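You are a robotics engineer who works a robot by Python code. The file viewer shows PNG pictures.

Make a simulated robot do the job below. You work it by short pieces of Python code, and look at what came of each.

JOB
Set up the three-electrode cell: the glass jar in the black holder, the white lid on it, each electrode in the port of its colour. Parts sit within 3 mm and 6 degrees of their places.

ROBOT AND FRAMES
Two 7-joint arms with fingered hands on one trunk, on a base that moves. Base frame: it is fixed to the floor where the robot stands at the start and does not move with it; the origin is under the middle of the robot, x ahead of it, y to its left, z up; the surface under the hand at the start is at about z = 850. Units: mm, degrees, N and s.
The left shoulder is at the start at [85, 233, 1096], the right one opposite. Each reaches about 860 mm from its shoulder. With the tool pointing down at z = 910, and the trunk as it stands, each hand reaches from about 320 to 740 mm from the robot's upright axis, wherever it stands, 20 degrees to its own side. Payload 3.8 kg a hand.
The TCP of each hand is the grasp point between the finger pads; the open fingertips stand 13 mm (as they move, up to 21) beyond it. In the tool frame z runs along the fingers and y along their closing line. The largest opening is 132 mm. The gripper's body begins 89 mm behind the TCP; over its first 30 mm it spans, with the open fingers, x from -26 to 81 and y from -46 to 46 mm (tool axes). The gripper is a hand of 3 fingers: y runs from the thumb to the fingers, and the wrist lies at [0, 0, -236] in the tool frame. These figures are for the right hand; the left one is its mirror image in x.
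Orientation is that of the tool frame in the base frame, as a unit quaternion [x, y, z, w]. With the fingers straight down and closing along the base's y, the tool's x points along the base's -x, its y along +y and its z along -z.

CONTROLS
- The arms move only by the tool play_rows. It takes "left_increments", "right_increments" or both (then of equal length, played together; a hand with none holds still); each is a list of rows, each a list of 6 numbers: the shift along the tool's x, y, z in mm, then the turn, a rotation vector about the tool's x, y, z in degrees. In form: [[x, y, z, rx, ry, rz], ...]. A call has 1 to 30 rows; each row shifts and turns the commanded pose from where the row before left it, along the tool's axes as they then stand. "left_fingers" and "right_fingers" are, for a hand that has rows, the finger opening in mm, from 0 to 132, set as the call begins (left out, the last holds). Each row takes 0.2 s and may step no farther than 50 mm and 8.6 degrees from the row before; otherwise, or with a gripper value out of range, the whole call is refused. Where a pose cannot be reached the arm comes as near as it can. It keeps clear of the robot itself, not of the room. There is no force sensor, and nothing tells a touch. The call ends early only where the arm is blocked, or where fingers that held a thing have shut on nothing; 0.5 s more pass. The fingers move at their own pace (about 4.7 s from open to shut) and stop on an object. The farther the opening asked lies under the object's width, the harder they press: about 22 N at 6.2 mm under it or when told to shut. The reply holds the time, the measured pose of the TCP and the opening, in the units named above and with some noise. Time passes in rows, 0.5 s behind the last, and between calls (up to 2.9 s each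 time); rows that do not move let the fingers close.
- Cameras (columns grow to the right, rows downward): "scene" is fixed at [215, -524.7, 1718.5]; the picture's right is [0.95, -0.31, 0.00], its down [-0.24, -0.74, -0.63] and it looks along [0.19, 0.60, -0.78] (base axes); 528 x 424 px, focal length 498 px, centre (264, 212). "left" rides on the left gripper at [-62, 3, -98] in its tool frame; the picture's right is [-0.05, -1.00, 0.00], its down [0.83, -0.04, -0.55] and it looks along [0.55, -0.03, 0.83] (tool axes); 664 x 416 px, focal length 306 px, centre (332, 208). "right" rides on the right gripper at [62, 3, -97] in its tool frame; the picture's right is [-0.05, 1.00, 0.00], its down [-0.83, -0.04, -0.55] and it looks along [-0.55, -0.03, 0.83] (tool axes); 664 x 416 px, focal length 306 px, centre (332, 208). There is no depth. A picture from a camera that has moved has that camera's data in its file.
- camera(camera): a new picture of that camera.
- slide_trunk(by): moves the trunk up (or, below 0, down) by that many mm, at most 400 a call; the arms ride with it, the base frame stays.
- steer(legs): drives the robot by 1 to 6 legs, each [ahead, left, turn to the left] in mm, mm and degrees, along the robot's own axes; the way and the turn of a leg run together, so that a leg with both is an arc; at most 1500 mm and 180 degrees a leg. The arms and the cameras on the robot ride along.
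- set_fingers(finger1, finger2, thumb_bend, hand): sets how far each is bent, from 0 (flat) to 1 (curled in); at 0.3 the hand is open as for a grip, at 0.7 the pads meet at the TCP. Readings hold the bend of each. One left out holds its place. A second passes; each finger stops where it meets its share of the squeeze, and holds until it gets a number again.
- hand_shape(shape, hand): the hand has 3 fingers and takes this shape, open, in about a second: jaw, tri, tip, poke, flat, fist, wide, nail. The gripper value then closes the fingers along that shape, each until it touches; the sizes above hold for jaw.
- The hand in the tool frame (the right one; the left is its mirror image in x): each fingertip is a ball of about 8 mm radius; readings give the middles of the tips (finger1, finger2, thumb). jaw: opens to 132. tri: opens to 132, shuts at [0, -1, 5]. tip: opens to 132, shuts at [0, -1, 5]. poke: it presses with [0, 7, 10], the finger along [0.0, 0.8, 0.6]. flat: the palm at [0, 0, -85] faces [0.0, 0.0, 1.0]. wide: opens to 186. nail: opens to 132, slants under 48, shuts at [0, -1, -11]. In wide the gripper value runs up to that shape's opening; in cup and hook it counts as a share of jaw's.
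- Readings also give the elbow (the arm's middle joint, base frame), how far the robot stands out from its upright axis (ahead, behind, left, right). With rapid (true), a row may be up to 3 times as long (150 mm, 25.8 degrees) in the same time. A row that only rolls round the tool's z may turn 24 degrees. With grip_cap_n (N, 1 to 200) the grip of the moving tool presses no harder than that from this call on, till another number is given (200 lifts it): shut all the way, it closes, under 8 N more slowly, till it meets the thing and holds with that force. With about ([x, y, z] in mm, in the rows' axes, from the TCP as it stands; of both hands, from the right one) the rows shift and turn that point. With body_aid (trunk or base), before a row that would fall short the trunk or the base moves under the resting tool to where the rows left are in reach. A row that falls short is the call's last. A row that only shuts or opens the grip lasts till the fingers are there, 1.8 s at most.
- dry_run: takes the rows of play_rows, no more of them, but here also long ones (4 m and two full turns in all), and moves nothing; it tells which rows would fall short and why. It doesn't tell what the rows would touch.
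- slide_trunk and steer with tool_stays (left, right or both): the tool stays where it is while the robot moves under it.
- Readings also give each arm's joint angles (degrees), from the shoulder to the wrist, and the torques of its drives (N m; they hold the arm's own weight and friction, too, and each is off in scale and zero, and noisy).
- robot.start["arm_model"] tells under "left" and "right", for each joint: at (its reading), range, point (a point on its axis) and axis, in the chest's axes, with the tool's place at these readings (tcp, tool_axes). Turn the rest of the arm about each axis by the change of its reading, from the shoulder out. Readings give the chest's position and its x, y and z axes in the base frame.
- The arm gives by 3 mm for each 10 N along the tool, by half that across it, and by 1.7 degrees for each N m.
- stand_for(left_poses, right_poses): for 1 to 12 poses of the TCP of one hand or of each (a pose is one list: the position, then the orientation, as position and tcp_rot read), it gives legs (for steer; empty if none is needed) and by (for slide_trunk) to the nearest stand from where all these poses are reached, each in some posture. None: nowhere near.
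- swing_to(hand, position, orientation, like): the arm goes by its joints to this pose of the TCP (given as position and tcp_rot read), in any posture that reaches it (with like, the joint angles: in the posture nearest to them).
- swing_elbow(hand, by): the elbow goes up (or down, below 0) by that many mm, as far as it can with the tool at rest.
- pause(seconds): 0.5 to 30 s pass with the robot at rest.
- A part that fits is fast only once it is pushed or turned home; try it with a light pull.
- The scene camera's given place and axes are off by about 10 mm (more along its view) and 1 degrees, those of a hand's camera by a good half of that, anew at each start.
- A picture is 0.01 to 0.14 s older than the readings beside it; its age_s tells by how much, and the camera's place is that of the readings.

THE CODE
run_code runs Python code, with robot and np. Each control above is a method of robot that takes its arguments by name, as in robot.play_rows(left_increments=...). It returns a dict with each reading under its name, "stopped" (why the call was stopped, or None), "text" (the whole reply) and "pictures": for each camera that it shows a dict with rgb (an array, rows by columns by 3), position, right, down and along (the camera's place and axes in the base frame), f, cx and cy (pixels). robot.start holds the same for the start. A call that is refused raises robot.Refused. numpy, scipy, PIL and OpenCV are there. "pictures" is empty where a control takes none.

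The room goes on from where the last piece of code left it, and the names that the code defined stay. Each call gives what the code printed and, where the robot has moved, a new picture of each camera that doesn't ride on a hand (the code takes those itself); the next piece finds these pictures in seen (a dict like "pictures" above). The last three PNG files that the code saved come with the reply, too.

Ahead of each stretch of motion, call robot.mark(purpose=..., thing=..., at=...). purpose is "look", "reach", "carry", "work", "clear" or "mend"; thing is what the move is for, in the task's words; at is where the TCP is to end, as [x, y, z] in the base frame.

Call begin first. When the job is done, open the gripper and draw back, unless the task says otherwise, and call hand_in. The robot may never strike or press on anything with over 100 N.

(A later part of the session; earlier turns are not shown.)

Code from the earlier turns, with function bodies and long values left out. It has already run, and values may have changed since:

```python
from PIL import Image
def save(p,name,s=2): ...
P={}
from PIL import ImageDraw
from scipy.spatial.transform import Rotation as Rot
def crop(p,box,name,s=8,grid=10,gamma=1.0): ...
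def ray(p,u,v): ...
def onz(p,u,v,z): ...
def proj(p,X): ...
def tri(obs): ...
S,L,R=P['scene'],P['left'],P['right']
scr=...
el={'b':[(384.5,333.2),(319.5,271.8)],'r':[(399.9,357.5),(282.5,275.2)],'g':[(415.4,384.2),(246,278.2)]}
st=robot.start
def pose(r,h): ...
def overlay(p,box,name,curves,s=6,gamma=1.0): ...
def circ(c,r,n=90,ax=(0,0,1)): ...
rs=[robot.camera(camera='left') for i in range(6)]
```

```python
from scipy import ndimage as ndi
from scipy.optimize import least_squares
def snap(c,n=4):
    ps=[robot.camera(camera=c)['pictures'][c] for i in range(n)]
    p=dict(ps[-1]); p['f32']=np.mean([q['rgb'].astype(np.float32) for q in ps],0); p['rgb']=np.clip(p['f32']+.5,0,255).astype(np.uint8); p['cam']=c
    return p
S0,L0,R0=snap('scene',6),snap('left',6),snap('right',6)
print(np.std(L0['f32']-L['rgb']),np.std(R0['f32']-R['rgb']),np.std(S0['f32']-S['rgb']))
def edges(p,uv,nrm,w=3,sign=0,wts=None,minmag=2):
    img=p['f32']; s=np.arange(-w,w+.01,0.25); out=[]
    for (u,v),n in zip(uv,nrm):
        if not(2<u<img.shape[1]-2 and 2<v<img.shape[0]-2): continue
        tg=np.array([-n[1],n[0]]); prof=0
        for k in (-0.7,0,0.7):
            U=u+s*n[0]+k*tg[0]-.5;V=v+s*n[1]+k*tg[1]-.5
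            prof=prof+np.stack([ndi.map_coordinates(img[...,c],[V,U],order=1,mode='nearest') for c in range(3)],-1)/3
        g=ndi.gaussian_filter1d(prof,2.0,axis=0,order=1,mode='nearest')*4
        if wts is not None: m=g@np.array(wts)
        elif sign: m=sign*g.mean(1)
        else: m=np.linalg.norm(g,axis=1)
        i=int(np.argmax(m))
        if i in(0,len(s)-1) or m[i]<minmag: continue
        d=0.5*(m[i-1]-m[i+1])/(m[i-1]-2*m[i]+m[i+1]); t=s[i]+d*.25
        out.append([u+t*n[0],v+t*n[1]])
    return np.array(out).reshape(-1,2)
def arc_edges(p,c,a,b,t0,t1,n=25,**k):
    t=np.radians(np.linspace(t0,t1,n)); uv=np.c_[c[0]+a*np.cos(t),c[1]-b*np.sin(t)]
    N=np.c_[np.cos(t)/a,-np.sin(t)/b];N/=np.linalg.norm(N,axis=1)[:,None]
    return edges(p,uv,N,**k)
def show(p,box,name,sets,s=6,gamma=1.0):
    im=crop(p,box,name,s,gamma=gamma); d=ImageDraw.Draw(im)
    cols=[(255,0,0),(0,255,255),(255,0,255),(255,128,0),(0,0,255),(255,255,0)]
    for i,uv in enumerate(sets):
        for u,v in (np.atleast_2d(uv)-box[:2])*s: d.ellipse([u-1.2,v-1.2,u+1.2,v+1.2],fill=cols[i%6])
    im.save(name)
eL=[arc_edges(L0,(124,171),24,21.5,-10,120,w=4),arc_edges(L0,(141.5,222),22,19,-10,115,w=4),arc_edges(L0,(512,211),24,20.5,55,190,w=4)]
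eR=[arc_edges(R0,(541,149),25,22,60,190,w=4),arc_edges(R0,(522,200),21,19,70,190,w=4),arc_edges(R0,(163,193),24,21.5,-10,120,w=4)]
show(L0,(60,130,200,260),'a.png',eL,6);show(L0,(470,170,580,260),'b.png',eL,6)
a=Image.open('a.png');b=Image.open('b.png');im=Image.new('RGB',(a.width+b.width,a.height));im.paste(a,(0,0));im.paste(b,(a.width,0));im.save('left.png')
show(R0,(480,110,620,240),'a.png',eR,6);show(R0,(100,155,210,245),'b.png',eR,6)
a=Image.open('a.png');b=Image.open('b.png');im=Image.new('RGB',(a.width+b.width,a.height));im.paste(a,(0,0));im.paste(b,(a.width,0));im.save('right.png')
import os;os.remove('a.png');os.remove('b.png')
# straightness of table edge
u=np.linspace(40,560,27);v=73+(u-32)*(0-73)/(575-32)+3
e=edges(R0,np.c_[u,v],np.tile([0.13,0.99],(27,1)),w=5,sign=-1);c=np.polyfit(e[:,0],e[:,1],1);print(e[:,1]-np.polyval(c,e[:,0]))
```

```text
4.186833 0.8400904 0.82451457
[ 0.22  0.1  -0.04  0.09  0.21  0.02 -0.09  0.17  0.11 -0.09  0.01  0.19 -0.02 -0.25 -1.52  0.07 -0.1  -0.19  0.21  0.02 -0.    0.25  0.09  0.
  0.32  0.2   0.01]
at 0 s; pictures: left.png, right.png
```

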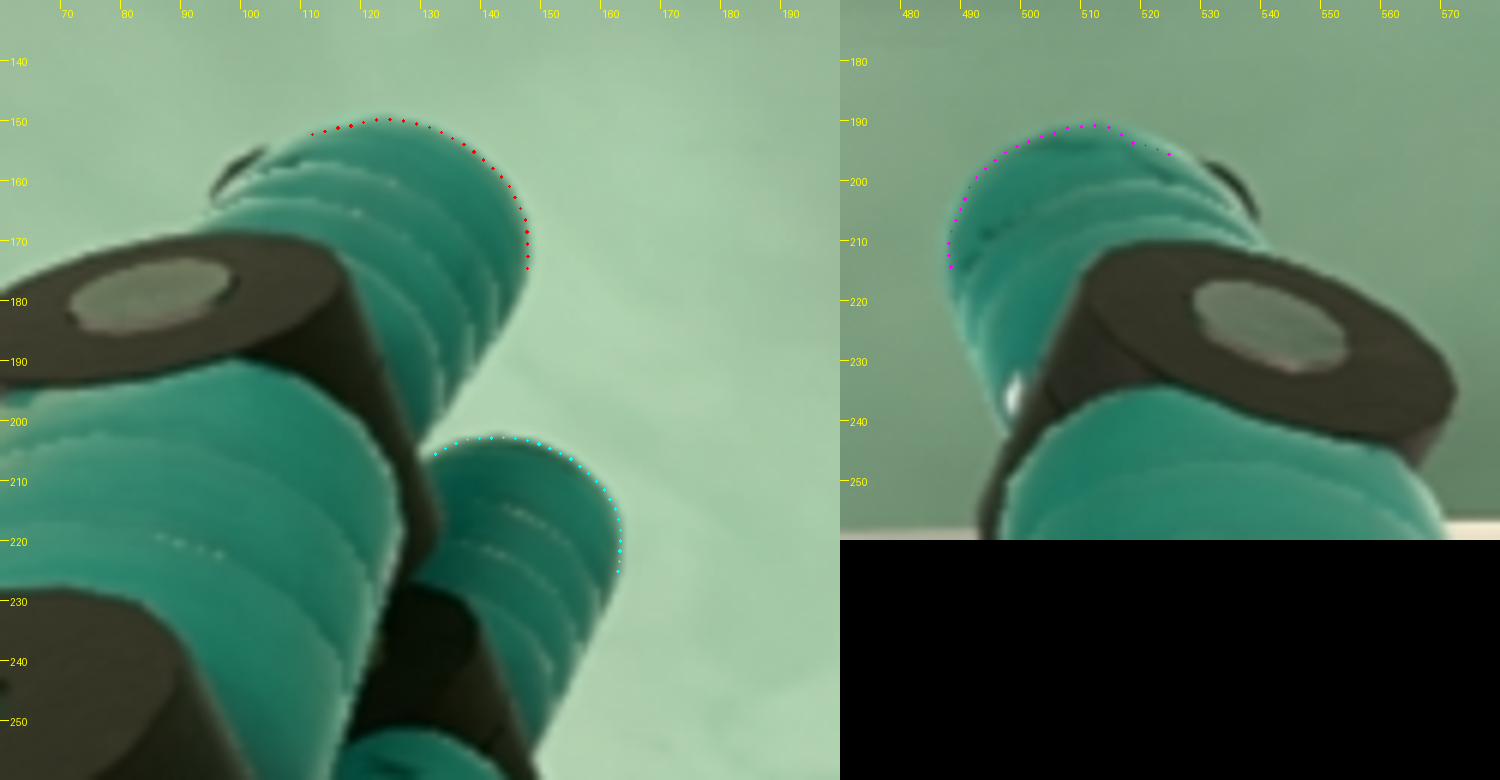

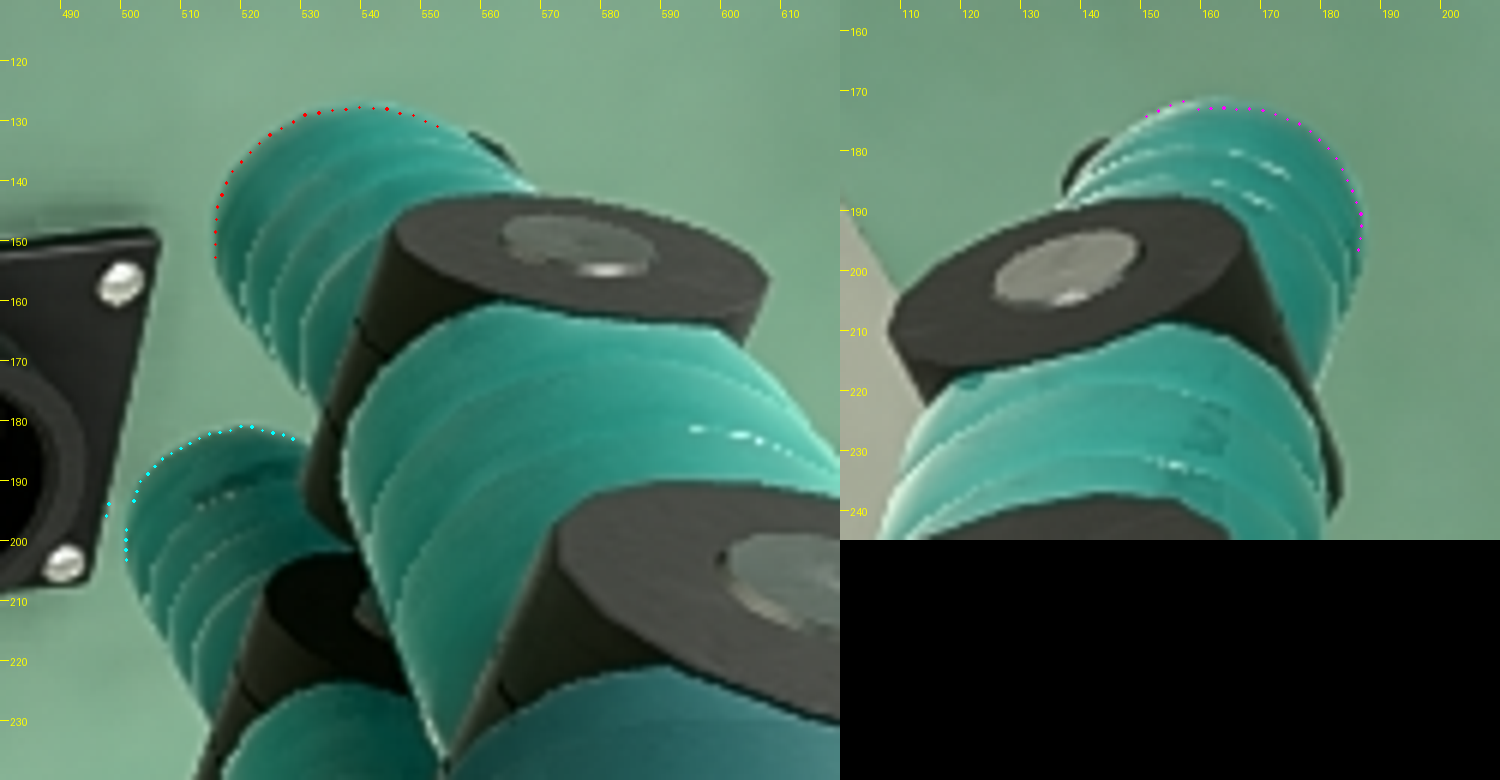

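```python
PIC={'S0':S0,'L0':L0,'R0':R0}
L0['tcp']=pose(st,'left');R0['tcp']=pose(st,'right')
def Rm(p):
    M=np.c_[p['right'],p['down'],p['along']];U,_,Vt=np.linalg.svd(M);return U@Vt
def mount(c):
    ts=[];Rs=[]
    for p in PIC.values():
        if p['cam']==c and 'tcp' in p:
            t,q=p['tcp'];ts.append(q.inv().apply(p['position']-t));Rs.append(q.inv().as_matrix()@Rm(p))
    return np.mean(ts,0),Rot.from_matrix(np.array(Rs)).mean().as_matrix(),np.array(ts)
PAR={};OBS={}
def par(n,v,s):
    v=np.atleast_1d(np.array(v,float));PAR[n]=[v.copy(),v.copy(),np.ones(len(v))*s]
def val(): return {k:v[0] for k,v in PAR.items()}
par('scene',np.zeros(6),np.array([10,10,20,1,1,1.]));par('left',np.zeros(6),np.array([5,5,7,.6,.6,.6]));par('right',np.zeros(6),np.array([5,5,7,.6,.6,.6]))
MT={}
def campose(V,n,tool=False):
    p=PIC[n];d=V[p['cam']]
    if 'Rm' not in p: p['Rm']=Rm(p)
    t,M=(MT[p['cam']][:2] if tool else (p['position'],p['Rm']))
    t=t+M@d[:3];M=M@Rot.from_rotvec(np.radians(d[3:])).as_matrix()
    if not tool and 'n_'+n in V:
        e=V['n_'+n];t=t+e[:3];M=Rot.from_rotvec(np.radians(e[3:])).as_matrix()@M
    return t,M
def cal(n,tool=False):
    t,M=campose(val(),n,tool);p=dict(PIC[n]);p.update(position=t,right=M[:,0],down=M[:,1],along=M[:,2]);return p
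def res_one(V,o,cache):
    kind,n,fn,uv,sig,tool=o;p=PIC[n]
    if (n,tool) not in cache: cache[(n,tool)]=campose(V,n,tool)
    t,M=cache[(n,tool)];f=p['f'];c0=np.array([p['cx'],p['cy']]);uv=np.atleast_2d(uv)
    def pr(X):
        Y=(X-t)@M;return c0+f*Y[...,:2]/Y[...,2:]
    if kind=='pt': return ((pr(np.atleast_2d(fn(V)))-uv)).ravel()
    D=np.c_[(uv-c0)/f,np.ones(len(uv))]@M.T;D/=np.linalg.norm(D,axis=1)[:,None]
    if kind=='sph':
        c,r=fn(V);w=c-t;d=np.linalg.norm(w);return (np.arccos(np.clip(D@w/d,-1,1))-np.arcsin(r/d))*f
    if kind=='circ':
        g=fn(V);c,r=np.array(g[0],float),g[1];ax=np.array(g[2],float) if len(g)>2 else np.array([0,0,1.]);ax=ax/np.linalg.norm(ax)
        X=t+D*(((c-t)@ax)/(D@ax))[:,None];e=X-c;e/=np.linalg.norm(e,axis=1)[:,None]
        a=pr(c+r*e);b=pr(c+r*e+0.05*np.cross(ax,e))-a;b/=np.linalg.norm(b,axis=1)[:,None]
        d=uv-a;return d[:,0]*b[:,1]-d[:,1]*b[:,0]
    if kind=='cyl':
        g=fn(V);c,r=np.array(g[0],float),g[1];ax=np.array(g[2],float) if len(g)>2 else np.array([0,0,1.]);ax=ax/np.linalg.norm(ax)
        N=np.cross(D,ax);N/=np.linalg.norm(N,axis=1)[:,None];dd=N@(c-t)
        return ((np.abs(dd) if r>0 else dd)-r)*f/np.linalg.norm(c-t)
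def obs(name,kind,n,fn,uv,sig=0.5,tool=False):
    uv=np.atleast_2d(np.array(uv,float))
    if kind!='pt': sig=sig*max(1,np.sqrt(len(uv)/8))
    OBS[(n,name)]=(kind,n,fn,uv,sig,tool)
def solve(verbose=True,only=None):
    for c in('left','right'): MT[c]=mount(c)
    used={o[1] for o in OBS.values() if not o[5]}
    for n in used:
        if PIC[n]['cam']!='scene' and 'n_'+n not in PAR: par('n_'+n,np.zeros(6),np.array([.25,.25,.25,.06,.06,.06]))
    keys=list(PAR);ix=np.cumsum([0]+[len(PAR[k][0]) for k in keys])
    x0=np.concatenate([PAR[k][0] for k in keys]);m=np.concatenate([PAR[k][1] for k in keys]);s=np.concatenate([PAR[k][2] for k in keys])
    def F(x):
        V={k:x[ix[i]:ix[i+1]] for i,k in enumerate(keys)};cache={};out=[]
        for o in OBS.values():
            r=res_one(V,o,cache);r=r/(1+(r/1.0)**2)**.25
            out.append(r/o[4])
        return np.concatenate(out+[(x-m)/s])
    r=least_squares(F,x0,method='lm',max_nfev=40*len(x0),xtol=1e-6,ftol=1e-6);sd=np.sqrt(np.diag(np.linalg.inv(r.jac.T@r.jac)))
    for i,k in enumerate(keys):
        PAR[k][0]=r.x[ix[i]:ix[i+1]]
        if verbose and not k.startswith('n_') and (only is None or k in only): print(k,PAR[k][0],'+-',sd[ix[i]:ix[i+1]])
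    if verbose:
        V=val();print({f'{k[0]}.{k[1]}':round(float(np.sqrt(np.mean(res_one(V,o,{})**2))),2) for k,o in OBS.items()})
par('rtip',[8,8.3],0.4)
par('dtip',np.zeros(4),0.4)
def tipf(x,y,z,th): return lambda V:(np.array([x,y+V['dtip'][2*th],z+V['dtip'][2*th+1]]),V['rtip'][th])
eL[2]=eL[2][6:];eR[1]=eR[1][eR[1][:,0]>499.5]
obs('t1','sph','L0',tipf(-12,74.1,5.4,0),eL[0],.6,True);obs('t2','sph','L0',tipf(12,74.1,5.4,0),eL[1],.6,True);obs('th','sph','L0',tipf(0,-75,4.3,1),eL[2],.6,True)
obs('t1','sph','R0',tipf(12,74.1,5.4,0),eR[0],.6,True);obs('t2','sph','R0',tipf(-12,74.1,5.4,0),eR[1],.6,True);obs('th','sph','R0',tipf(0,-75,4.3,1),eR[2],.6,True)
par('H',[464,-32],30);par('Hs',[3.7,36,45.6,858],np.array([5,5,5,5.]))
def screw(a,b):
    def f(V):
        th,dx,dy,z=V['Hs'];c,s=np.cos(np.radians(th)),np.sin(np.radians(th))
        return np.array([V['H'][0]+c*a*dx-s*b*dy,V['H'][1]+s*a*dx+c*b*dy,z])
    return f
for k,v in scr.items():
    for n,uv in zip(('S0','L0','R0'),v): obs('s'+k,'pt',n,screw(1 if k[0]=='+' else -1,1 if k[1]=='+' else -1),uv,.4)
for k,v in el.items():
    par('pin'+k,tri([(S,*v[0]),(R,*v[1])])[0],30)
    for n,uv in zip(('S0','R0'),v): obs('pin'+k,'pt',n,(lambda k:lambda V:V['pin'+k])(k),uv,.6)
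solve()
print(MT)
V=val()
for n,box,nm in (('L0',(435,55,595,170),'a.png'),('R0',(405,135,520,225),'b.png')):
    overlay(cal(n),box,nm,[circ([*V['H'],880],28.5),circ([*V['H'],880],36),circ([*V['H'],856],28.5),circ([*V['H'],856],36)],8,0.6)
```

```text
scene [ 2.99 -8.31 17.57  0.53  0.22  0.2 ] +- [7.98 7.   7.44 0.38 0.44 0.4 ]
left [ 2.74 -5.12 -1.76 -0.05  0.09  0.46] +- [0.9  0.78 0.56 0.35 0.29 0.13]
right [-3.28  6.24 -8.07  0.08 -0.31  0.  ] +- [0.77 0.68 0.59 0.28 0.24 0.12]
rtip [7.33 8.28] +- [0.18 0.25]
dtip [ 0.52  0.25 -0.49 -0.18] +- [0.38 0.37 0.38 0.37]
H [468.59 -34.65] +- [1.25 1.02]
Hs [  3.58  36.13  46.06 861.14] +- [0.2  0.2  0.22 1.92]
pinb [ 521.42 -227.35  961.54] +- [2.8  1.22 3.06]
pinr [ 525.08 -272.54  961.69] +- [2.84 1.47 3.04]
ping [ 527.16 -317.77  962.39] +- [2.89 1.82 3.04]
{'L0.t1': 0.54, 'L0.t2': 0.56, 'L0.th': 0.19, 'R0.t1': 0.47, 'R0.t2': 0.51, 'R0.th': 0.47, 'S0.s++': 0.14, 'L0.s++': 0.19, 'R0.s++': 0.06, 'S0.s+-': 0.15, 'L0.s+-': 0.26, 'R0.s+-': 0.1, 'S0.s-+': 0.04, 'L0.s-+': 0.12, 'R0.s-+': 0.21, 'S0.s--': 0.12, 'L0.s--': 0.07, 'R0.s--': 0.27, 'S0.pinb': 0.23, 'R0.pinb': 0.17, 'S0.pinr': 0.06, 'R0.pinr': 0.05, 'S0.ping': 0.03, 'R0.ping': 0.02}
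{'left': (array([-60.8 ,   3.2 , -98.92]), array([[-0.05,  0.83,  0.55],
       [-1.  , -0.04, -0.03],
       [-0.  , -0.55,  0.83]]), array([[-60.8 ,   3.2 , -98.92]])), 'right': (array([ 62.3 ,   1.87, -95.6 ]), array([[-0.05, -0.83, -0.56],
       [ 1.  , -0.04, -0.03],
       [ 0.  , -0.56,  0.83]]), array([[ 62.3 ,   1.87, -95.6 ]]))}
at 0 s; pictures: a.png, b.png
```

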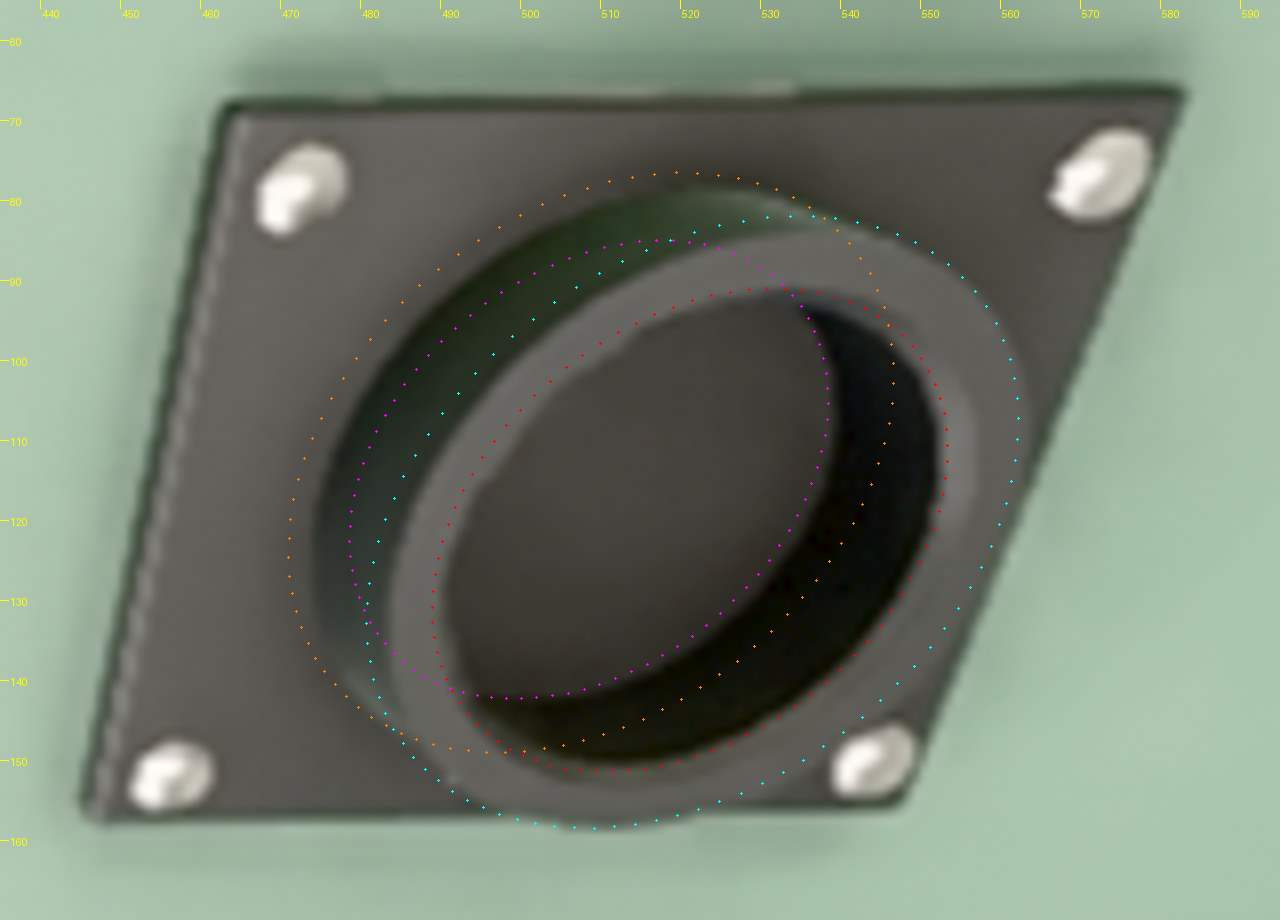

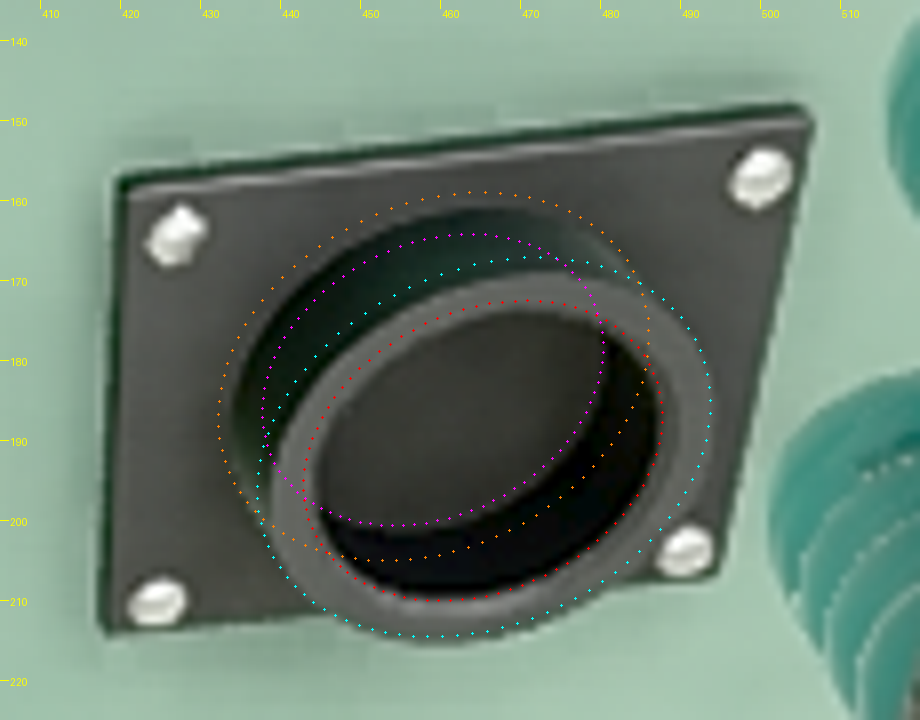

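```python
_mount=mount
def mount(c):
    t,M,ts=_mount(c);n=len(ts);t0=np.array([-62 if c=='left' else 62,3,-97.5]);return (t*n+t0*6)/(n+6),M,ts
def circ_edges(n,c,r,t0=0,t1=360,N=40,tool=False,ax=None,**k):
    p=cal(n,tool);t=np.radians(np.linspace(t0,t1,N,endpoint=False))
    def pts(t,r):
        e=np.c_[np.cos(t),np.sin(t),0*t]
        if ax is not None: e=Rot.align_vectors([ax],[[0,0,1]])[0].apply(e)
        return np.array(c)+r*e
    uv=proj(p,pts(t,r));tg=proj(p,pts(t+.01,r))-uv;tg/=np.linalg.norm(tg,axis=1)[:,None];Nn=np.c_[tg[:,1],-tg[:,0]]
    out=proj(p,pts(t,r+.1))-uv;Nn*=np.sign((Nn*out).sum(1))[:,None]
    return edges(p,uv,Nn,**k)
par('Hr',[27.5,35,882,858],5)
hin=lambda V:([*V['H'],V['Hr'][2]],V['Hr'][0]);hout=lambda V:([*V['H'],V['Hr'][2]],V['Hr'][1]);hfl=lambda V:([*V['H'],V['Hr'][3]],V['Hr'][0])
def holder_obs(n,w=2):
    V=val();p=cal(n);d=p['position'][:2]-V['H'];a=np.degrees(np.arctan2(d[1],d[0]))
    e=[circ_edges(n,*hin(V),a-60,a+60,20,sign=1,w=w,minmag=1),circ_edges(n,*hin(V),a+110,a+250,20,sign=1,w=w,minmag=1),circ_edges(n,*hout(V),a-60,a+60,20,sign=-1,w=w,minmag=1),circ_edges(n,*hfl(V),a+130,a+230,20,sign=-1,w=w,minmag=1)]
    return e
for it in range(2):
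    for n in('L0','R0','S0'):
        e=holder_obs(n);obs('hin','circ',n,hin,np.r_[e[0],e[1]]);obs('hout','circ',n,hout,e[2]);obs('hfl','circ',n,hfl,e[3])
    solve(it==1)
Sc=cal('S0')
print('jar bottom',onz(Sc,342.6,199.3,853),[onz(Sc,346,178.9,z) for z in (900,910,920,930)])
print('rim width',np.linalg.norm(onz(Sc,333,178.9,918)-onz(Sc,359,178.9,918)))
print('lid',[onz(Sc,186,110.7,z) for z in (860,870,880)],np.linalg.norm(onz(Sc,174.6,110.7,870)-onz(Sc,197.4,110.7,870)))
print('red',onz(Sc,178,103,865),'black',onz(Sc,172.8,94,850),'blue',onz(Sc,166,79,850))
print('ports',[onz(Sc,*u,872) for u in((187.5,107.2),(180.7,111.5),(189.3,112.8))])
print(onz(cal('L0'),16,205,865))
print('yellow',[onz(Sc,*u,880) for u in((233,97),(245,88),(268,123),(280,117))])
crop(S0,(320,160,370,215),'a.png',18);crop(L0,(0,170,50,235),'b.png',12)
```

```text
scene [ 3.92 -4.82 18.44  0.74  0.16  0.29] +- [7.19 6.63 6.35 0.36 0.4  0.36]
left [ 2.77 -3.2  -2.19  0.13 -0.01  0.42] +- [0.81 0.63 0.56 0.27 0.25 0.12]
right [-5.01  5.02 -6.8   0.03 -0.03  0.07] +- [0.68 0.59 0.58 0.24 0.2  0.12]
rtip [7.31 8.32] +- [0.18 0.25]
dtip [ 0.53  0.2  -0.49 -0.13] +- [0.38 0.37 0.38 0.37]
H [468.07 -34.5 ] +- [0.97 0.79]
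Hs [  3.55  36.14  46.09 861.19] +- [0.19 0.19 0.2  1.65]
pinb [ 520.84 -227.3   960.59] +- [2.49 1.08 2.72]
pinr [ 524.51 -272.39  960.57] +- [2.51 1.27 2.67]
ping [ 526.62 -317.52  961.06] +- [2.55 1.56 2.64]
Hr [ 27.57  33.87 881.26 859.29] +- [0.16 0.2  1.49 1.67]
{'L0.t1': 0.55, 'L0.t2': 0.57, 'L0.th': 0.19, 'R0.t1': 0.43, 'R0.t2': 0.47, 'R0.th': 0.45, 'S0.s++': 0.15, 'L0.s++': 0.15, 'R0.s++': 0.11, 'S0.s+-': 0.14, 'L0.s+-': 0.21, 'R0.s+-': 0.07, 'S0.s-+': 0.09, 'L0.s-+': 0.17, 'R0.s-+': 0.11, 'S0.s--': 0.08, 'L0.s--': 0.01, 'R0.s--': 0.36, 'S0.pinb': 0.2, 'R0.pinb': 0.14, 'S0.pinr': 0.07, 'R0.pinr': 0.06, 'S0.ping': 0.02, 'R0.ping': 0.01, 'L0.hin': 0.37, 'L0.hout': 0.19, 'L0.hfl': 0.11, 'R0.hin': 0.14, 'R0.hout': 0.18, 'R0.hfl': 0.09, 'S0.hin': 0.41, 'S0.hout': 0.11, 'S0.hfl': 0.23}
jar bottom [622.99 139.44 853.  ] [array([632.6 , 156.55, 900.  ]), array([627.53, 148.27, 910.  ]), array([622.46, 140.  , 920.  ]), array([617.39, 131.72, 930.  ])]
rim width 56.53459624973932
lid [array([351.4 , 549.85, 860.  ]), array([349.89, 537.32, 870.  ]), array([348.38, 524.79, 880.  ])] 59.80508134309725
red [337.22 581.84 865.  ] black [333.67 644.8  850.  ] blue [328.99 719.31 850.  ]
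ports [array([356.45, 547.69, 872.  ]), array([335.73, 535.94, 872.  ]), array([355.92, 523.76, 872.  ])]
[344.32 499.67 865.  ]
yellow [array([479.62, 541.59, 880.  ]), array([521.24, 569.12, 880.  ]), array([534.96, 412.54, 880.  ]), array([571.49, 425.13, 880.  ])]
at 0 s; pictures: a.png, b.png
```

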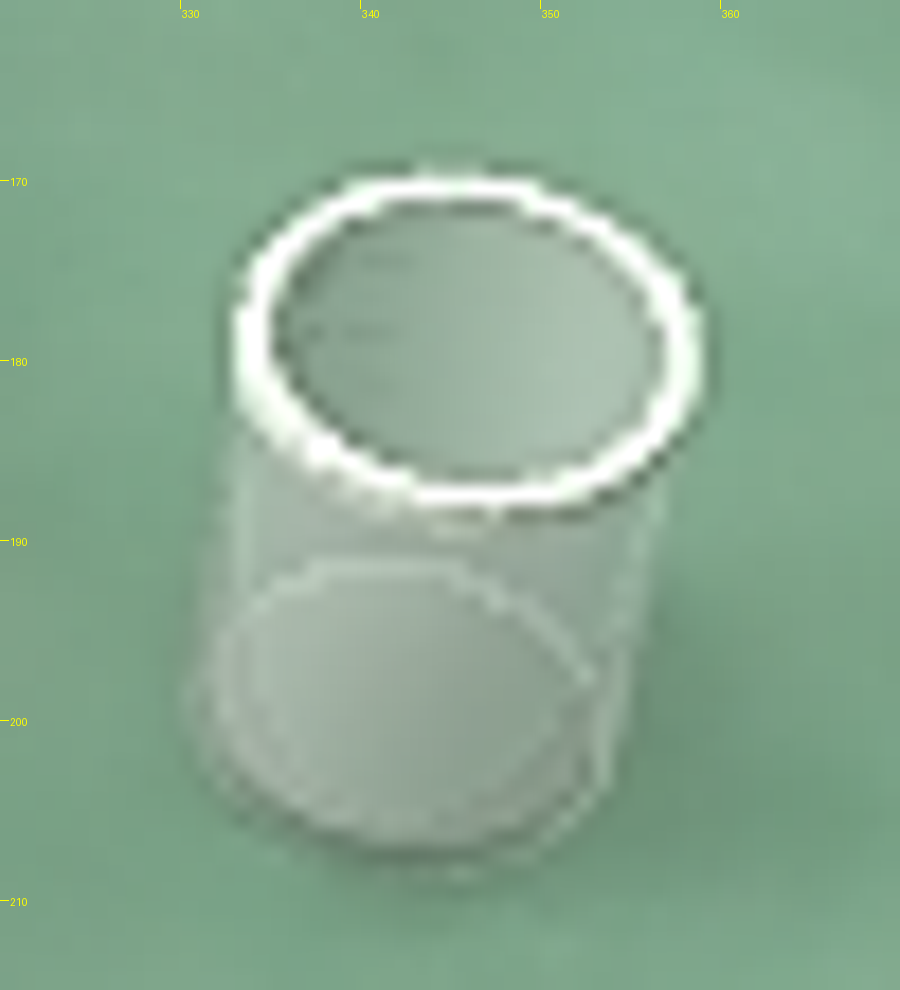

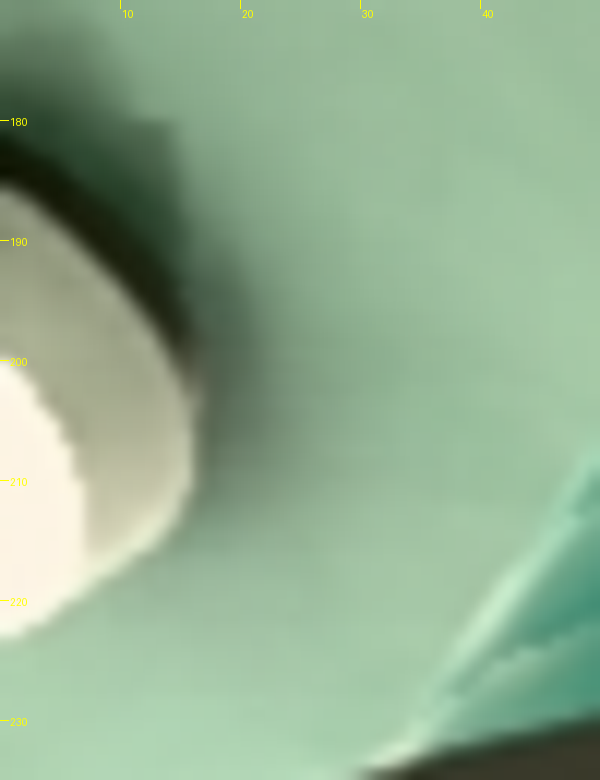

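```python
from scipy.spatial.transform import Slerp
DOWN=Rot.from_quat([0,1,0,0])
def yawR(a): return Rot.from_euler('z',a,degrees=True)*DOWN
LAST=[st]
def tcp_cam(h,p=None):
    p=p or robot.camera(camera=h)['pictures'][h];t,M,_=mount(h);q=Rot.from_matrix(Rm(p)@M.T);return p['position']-q.apply(t),q
CMD={h:tcp_cam(h) for h in('left','right')}
def path(start,wps,v=35,w=7,blend=30,n=None,ease=True):
    Ps=[np.array(start[0],float)]+[np.array(a[0],float) for a in wps];Qs=[start[1]]+[a[1] for a in wps]
    seg=[max(np.linalg.norm(Ps[i+1]-Ps[i]),np.degrees((Qs[i].inv()*Qs[i+1]).magnitude())*v/w,1e-3) for i in range(len(wps))]
    s=np.r_[0,np.cumsum(seg)];sl=Slerp(s,Rot.concatenate(Qs));Ps=np.array(Ps)
    lin=lambda u:np.array([np.interp(u,s,Ps[:,k]) for k in range(3)])
    def at(u):
        for i in range(1,len(s)-1):
            b=min(blend,seg[i-1]/2,seg[i]/2)
            if abs(u-s[i])<b:
                k=(u-s[i]+b)/(2*b);return (1-k)**2*lin(s[i]-b)+2*k*(1-k)*Ps[i]+k*k*lin(s[i]+b)
        return lin(u)
    if n is None: n=int(np.ceil(s[-1]/v))+(2 if ease else 0)
    wt=np.ones(n)
    if ease:
        k=np.arange(n);wt=np.minimum(1,np.minimum(k+1,n-k)/3)
    U=np.minimum(np.cumsum(wt)/wt.sum()*s[-1],s[-1])
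    return [(at(u),sl(u)) for u in U]
def rows_of(start,poses):
    out=[];t,q=start
    for t2,q2 in poses:
        out.append([round(float(x),3) for x in np.r_[q.inv().apply(t2-t),np.degrees((q.inv()*q2).as_rotvec())]]);t,q=t2,q2
    return out
def report(r,hs):
    LAST[0]=r;print('t',r['time'],'stopped',r['stopped'],'base',r.get('robot x, y, heading'),'trunk',r.get('trunk travel left (down, up)'))
    if r['stopped']: print(r['text'])
    for h in hs:
        t,q=tcp_cam(h);print(h,'cmd',CMD[h][0],'cam',t,'read',r[h+'_position'],'rot err',np.degrees((q*CMD[h][1].inv()).as_rotvec()),'grip',r[h+'_grip_width'],'\n  tips',r[h+'_fingertips'],'bend',r[h+'_bend'],'\n  q',r[h+'_joint angles'],'tau',r[h+'_joint torques'],'elbow',r[h+'_elbow'])
def play(plans,fingers={},quiet=False,**kw):
    n=max(len(p) for p in plans.values());plans={h:p+[p[-1]]*(n-len(p)) for h,p in plans.items()}
    for i in range(0,n,30):
        a={h+'_increments':rows_of(CMD[h],p[i:i+30]) for h,p in plans.items()}
        if i==0: a.update({h+'_fingers':f for h,f in fingers.items()})
        r=robot.play_rows(**a,**kw)
        for h,p in plans.items(): CMD[h]=p[i:i+30][-1]
        if r['stopped']: break
    LAST[0]=r
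    if not quiet or r['stopped']: report(r,plans)
    return r
def go(h,wps,f=None,cap=None,quiet=False,**k):
    return play({h:path(CMD[h],wps,**k)},{} if f is None else {h:f},quiet,**({} if cap is None else {'grip_cap_n':cap}))
def dry(h,wps):
    r=robot.dry_run(**{h+'_increments':rows_of(CMD[h],[(np.array(a,float),b) for a,b in wps])});print(r['text']);return r
def take(name,c,n=4):
    p=snap(c,n);PIC[name]=p
    if c!='scene': p['tcp']=pose(LAST[0],c);p['tips']=np.array(LAST[0][c+'_fingertips'])
    return p
print(CMD['left'][0],CMD['left'][1].as_quat().tolist(),CMD['right'][0],CMD['right'][1].as_quat().tolist())
dry('left',[((623,140,985),yawR(0)),((623,140,905),yawR(0)),((623,140,960),yawR(0)),((468,-34,960),yawR(0)),((468,-34,913),yawR(0)),((468,-34,990),yawR(0)),((350,535,960),yawR(90)),((350,535,880),yawR(90)),((350,535,990),yawR(90)),((468,-34,990),yawR(0)),((468,-34,950),yawR(0))]);
for y in (0,90,180,-90):
    print(y);dry('right',[((420,-230,1080),yawR(y/2)),((521,-227,1040),yawR(y)),((521,-227,950),yawR(y)),((527,-317,950),yawR(y)),((527,-317,1050),yawR(y)),((468,-34,1070),yawR(y)),((468,-34,970),yawR(y))])
```

```text
[ 484.98  146.87 1064.22] [-8.062482111146993e-17, 0.999999500000375, -2.832024204669989e-16, -0.0009999995000005777] [ 315.94 -195.67 1118.57] [0.0009999990000012595, 0.9999990000015, 0.0009999990000016967, -2.836491713111087e-16]
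every row is in reach
left fingertips at the last pose, as now bent (base frame): [[481.0, 40.0, 944.0], [457.0, 40.0, 944.0], [469.0, -109.0, 945.0]]
0
right hand would fall short: row 2, 6, 7 (row 2: joint 2 at its end (1 is at the shoulder); short by 11.0 mm and 0.0 degrees; another posture of the arm reaches the last pose; with body_aid the robot looks for a place from which the rows are in reach)
right fingertips at the last pose, as now bent (base frame): [[456.0, 40.0, 965.0], [480.0, 40.0, 965.0], [469.0, -109.0, 966.0]]
90
right hand would fall short: row 2, 6, 7 (row 2: joint 2 at its end (1 is at the shoulder); short by 9.0 mm and 4.0 degrees; another posture of the arm reaches the last pose; with body_aid the robot looks for a place from which the rows are in reach)
right fingertips at the last pose, as now bent (base frame): [[394.0, -46.0, 965.0], [394.0, -22.0, 965.0], [543.0, -34.0, 966.0]]
180
right hand would fall short: row 2, 6, 7 (row 2: joint 2 at its end (1 is at the shoulder); short by 9.0 mm and 7.0 degrees; another posture of the arm reaches the last pose; with body_aid the robot looks for a place from which the rows are in reach)
right fingertips at the last pose, as now bent (base frame): [[481.0, -108.0, 965.0], [457.0, -108.0, 965.0], [468.0, 41.0, 966.0]]
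-90
right hand would fall short: row 1, 2, 3, 4, 5, 6, 7 (row 1: joint 2, 7 at its end (1 is at the shoulder); short by 5.0 mm and 2.0 degrees; another posture of the arm reaches the last pose; with body_aid the robot looks for a place from which the rows are in reach)
right fingertips at the last pose, as now bent (base frame): [[542.0, -22.0, 965.0], [542.0, -46.0, 965.0], [393.0, -34.0, 966.0]]
at 0 s; pictures: scene
```

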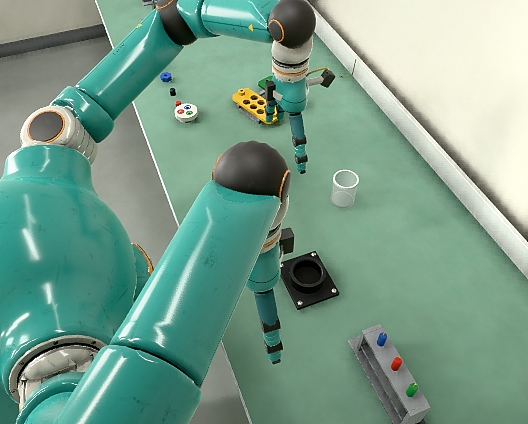

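```python
CMD={h:(CMD[h][0],DOWN) for h in CMD}
robot.mark(purpose='reach',thing='glass jar',at=[623,140,908])
go('left',[((623,140,1010),yawR(0)),((623,140,965),yawR(0))],f=85,blend=45)
take('L1','left');take('S1','scene');take('R1','right')
save(PIC['L1'],'left.png');save(PIC['R1'],'right.png')
print(mount('left')[2],mount('right')[2],PIC['R1']['position'],PIC['R1']['along'].tolist())
```

```text
t 2.0 stopped None base [1.2, 1.9, 0.1] trunk [-385.0, 97.0]
left cmd [623. 140. 965.] cam [623.91 139.53 964.99] read [623.8, 139.5, 963.8] rot err [0.07 0.27 0.05] grip 85.6 
  tips [[-12.6, 50.4, 5.9], [12.1, 49.9, 5.7], [-0.6, -50.6, 5.1]] bend [0.45, 0.45, 0.44] 
  q [121.6, 48.1, -77.7, 64.3, -79.8, 96.3, -46.5] tau [19.42, 4.0, 5.23, -2.54, 0.13, 0.03, -0.03] elbow [388.5, 320.1, 1163.5]
[[-60.8    3.2  -98.92]
 [-62.2    3.   -98.72]] [[ 62.3    1.87 -95.6 ]
 [ 62.4    1.68 -95.7 ]] [ 254.  -192.8 1215.9] [0.555, -0.0285, -0.8313]
at 2 s; pictures: scene, left.png, right.png
```

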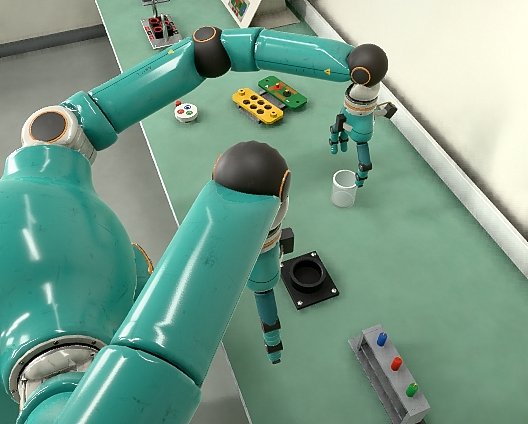

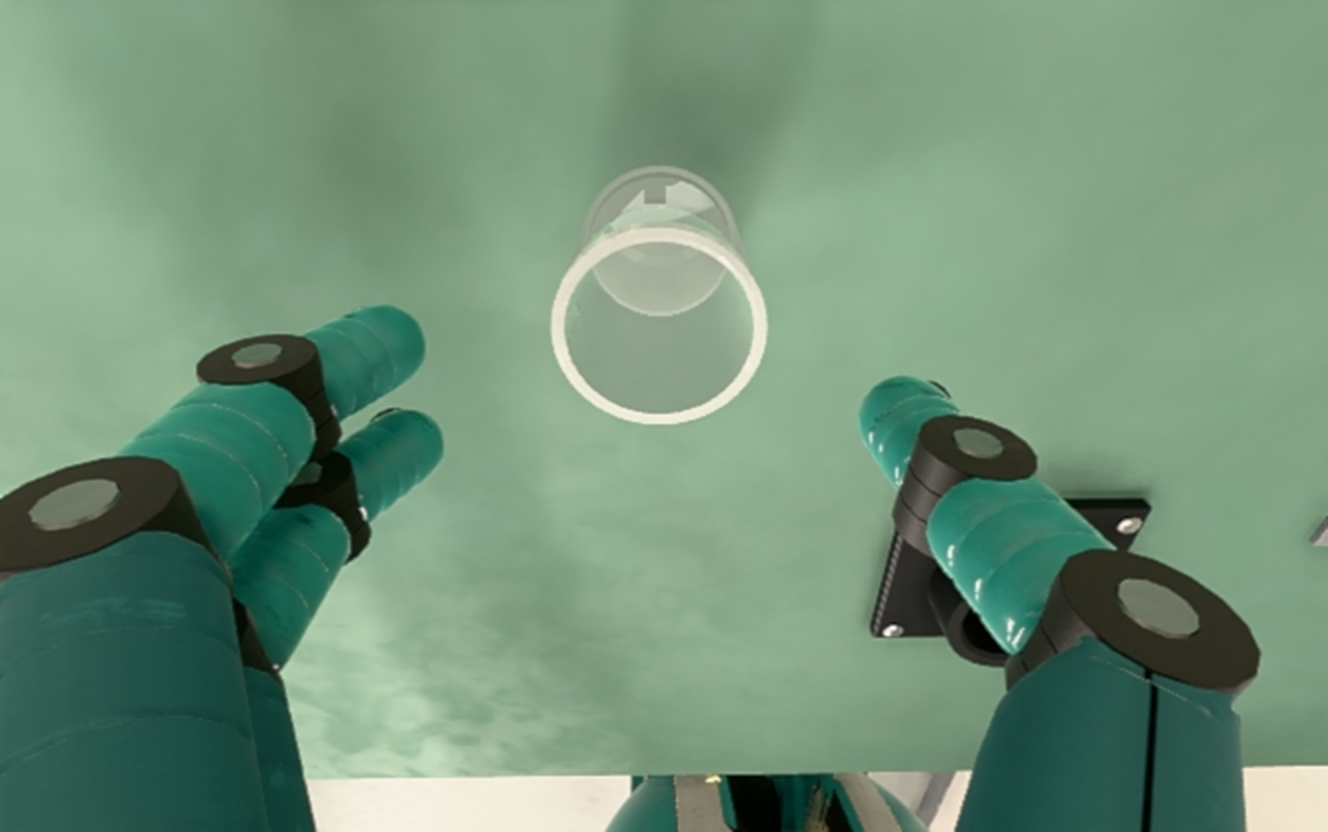

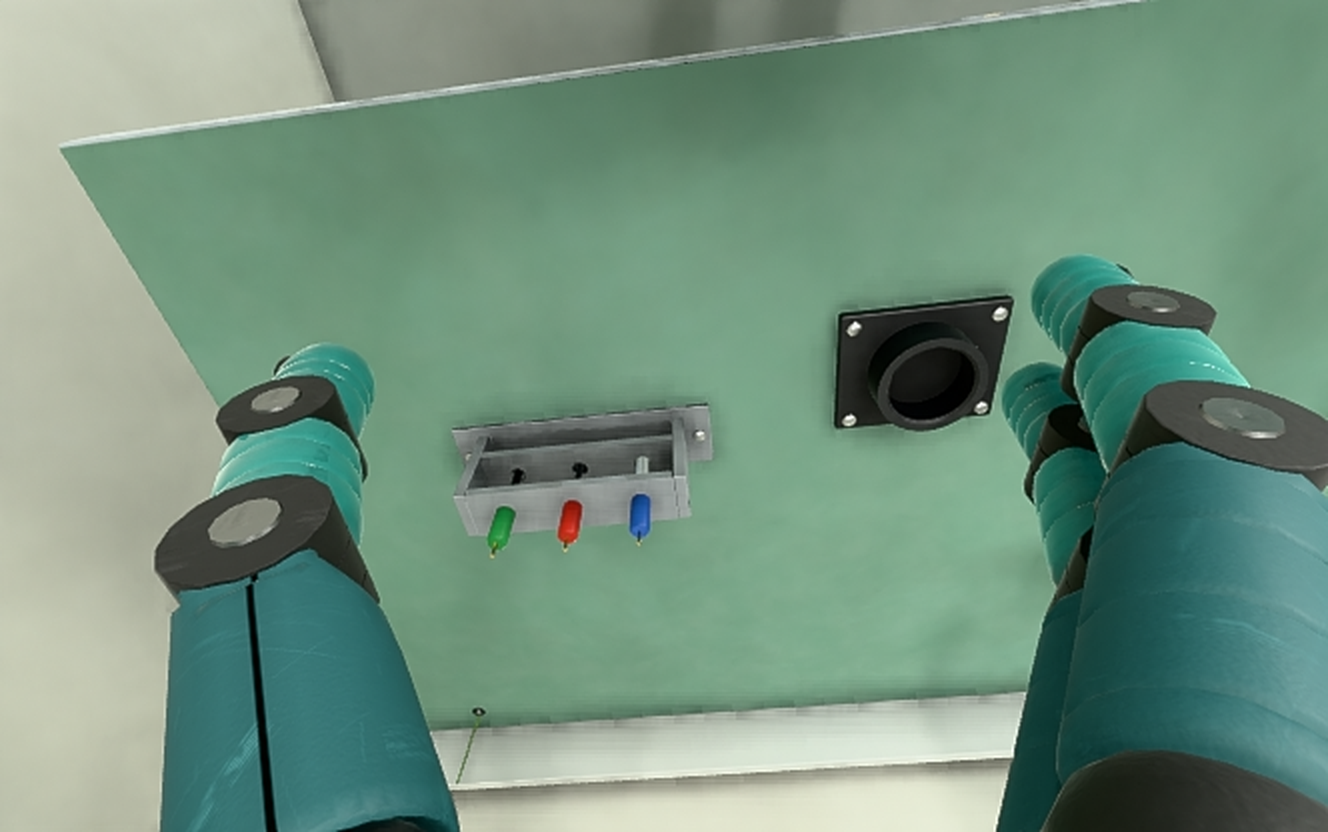

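```python
def blob(p,uv,w=6,thr=0.5):
    u,v=int(uv[0]),int(uv[1]);g=p['f32'][v-w:v+w+1,u-w:u+w+1].min(2);lo,hi=np.percentile(g,20),g.max()
    m=g>lo+thr*(hi-lo);lab,_=ndi.label(m);m=lab==lab[np.unravel_index(g.argmax(),g.shape)];y,x=np.nonzero(ndi.binary_fill_holes(m))
    return np.array([u-w+x.mean()+.5,v-w+y.mean()+.5])
L1=PIC['L1'];V=val()
for k,(a,b) in {'+-':(1,-1),'-+':(-1,1)}.items():
    u=proj(cal('L1'),screw(a,b)(V));bb=blob(L1,u,7,0.35);print(u,bb)
eo=arc_edges(L1,(329.7,162.5),53.8,49.3,0,350,36,w=2.5,sign=-1);ei=arc_edges(L1,(329.7,163.7),47.3,43,0,350,36,w=2.5,sign=1)
eb=arc_edges(L1,(330,121),39.3,38,30,150,20,w=2)
es=arc_edges(S0,(346,178.9),13.1,9.2,0,350,24,w=1.5,sign=-1);esi=arc_edges(S0,(346,178.9),11,7.7,0,350,24,w=1.5,sign=1)
show(L1,(260,70,400,220),'a.png',[eo,ei,eb],8)
crop(L1,(425,235,590,340),'b.png',8)
show(S0,(320,160,370,215),'c.png',[es,esi],14)
```

```text
[564.18 262.5 ] [564.82 262.77]
[446.16 315.23] [446.26 318.94]
at 2 s; pictures: a.png, b.png, c.png
```

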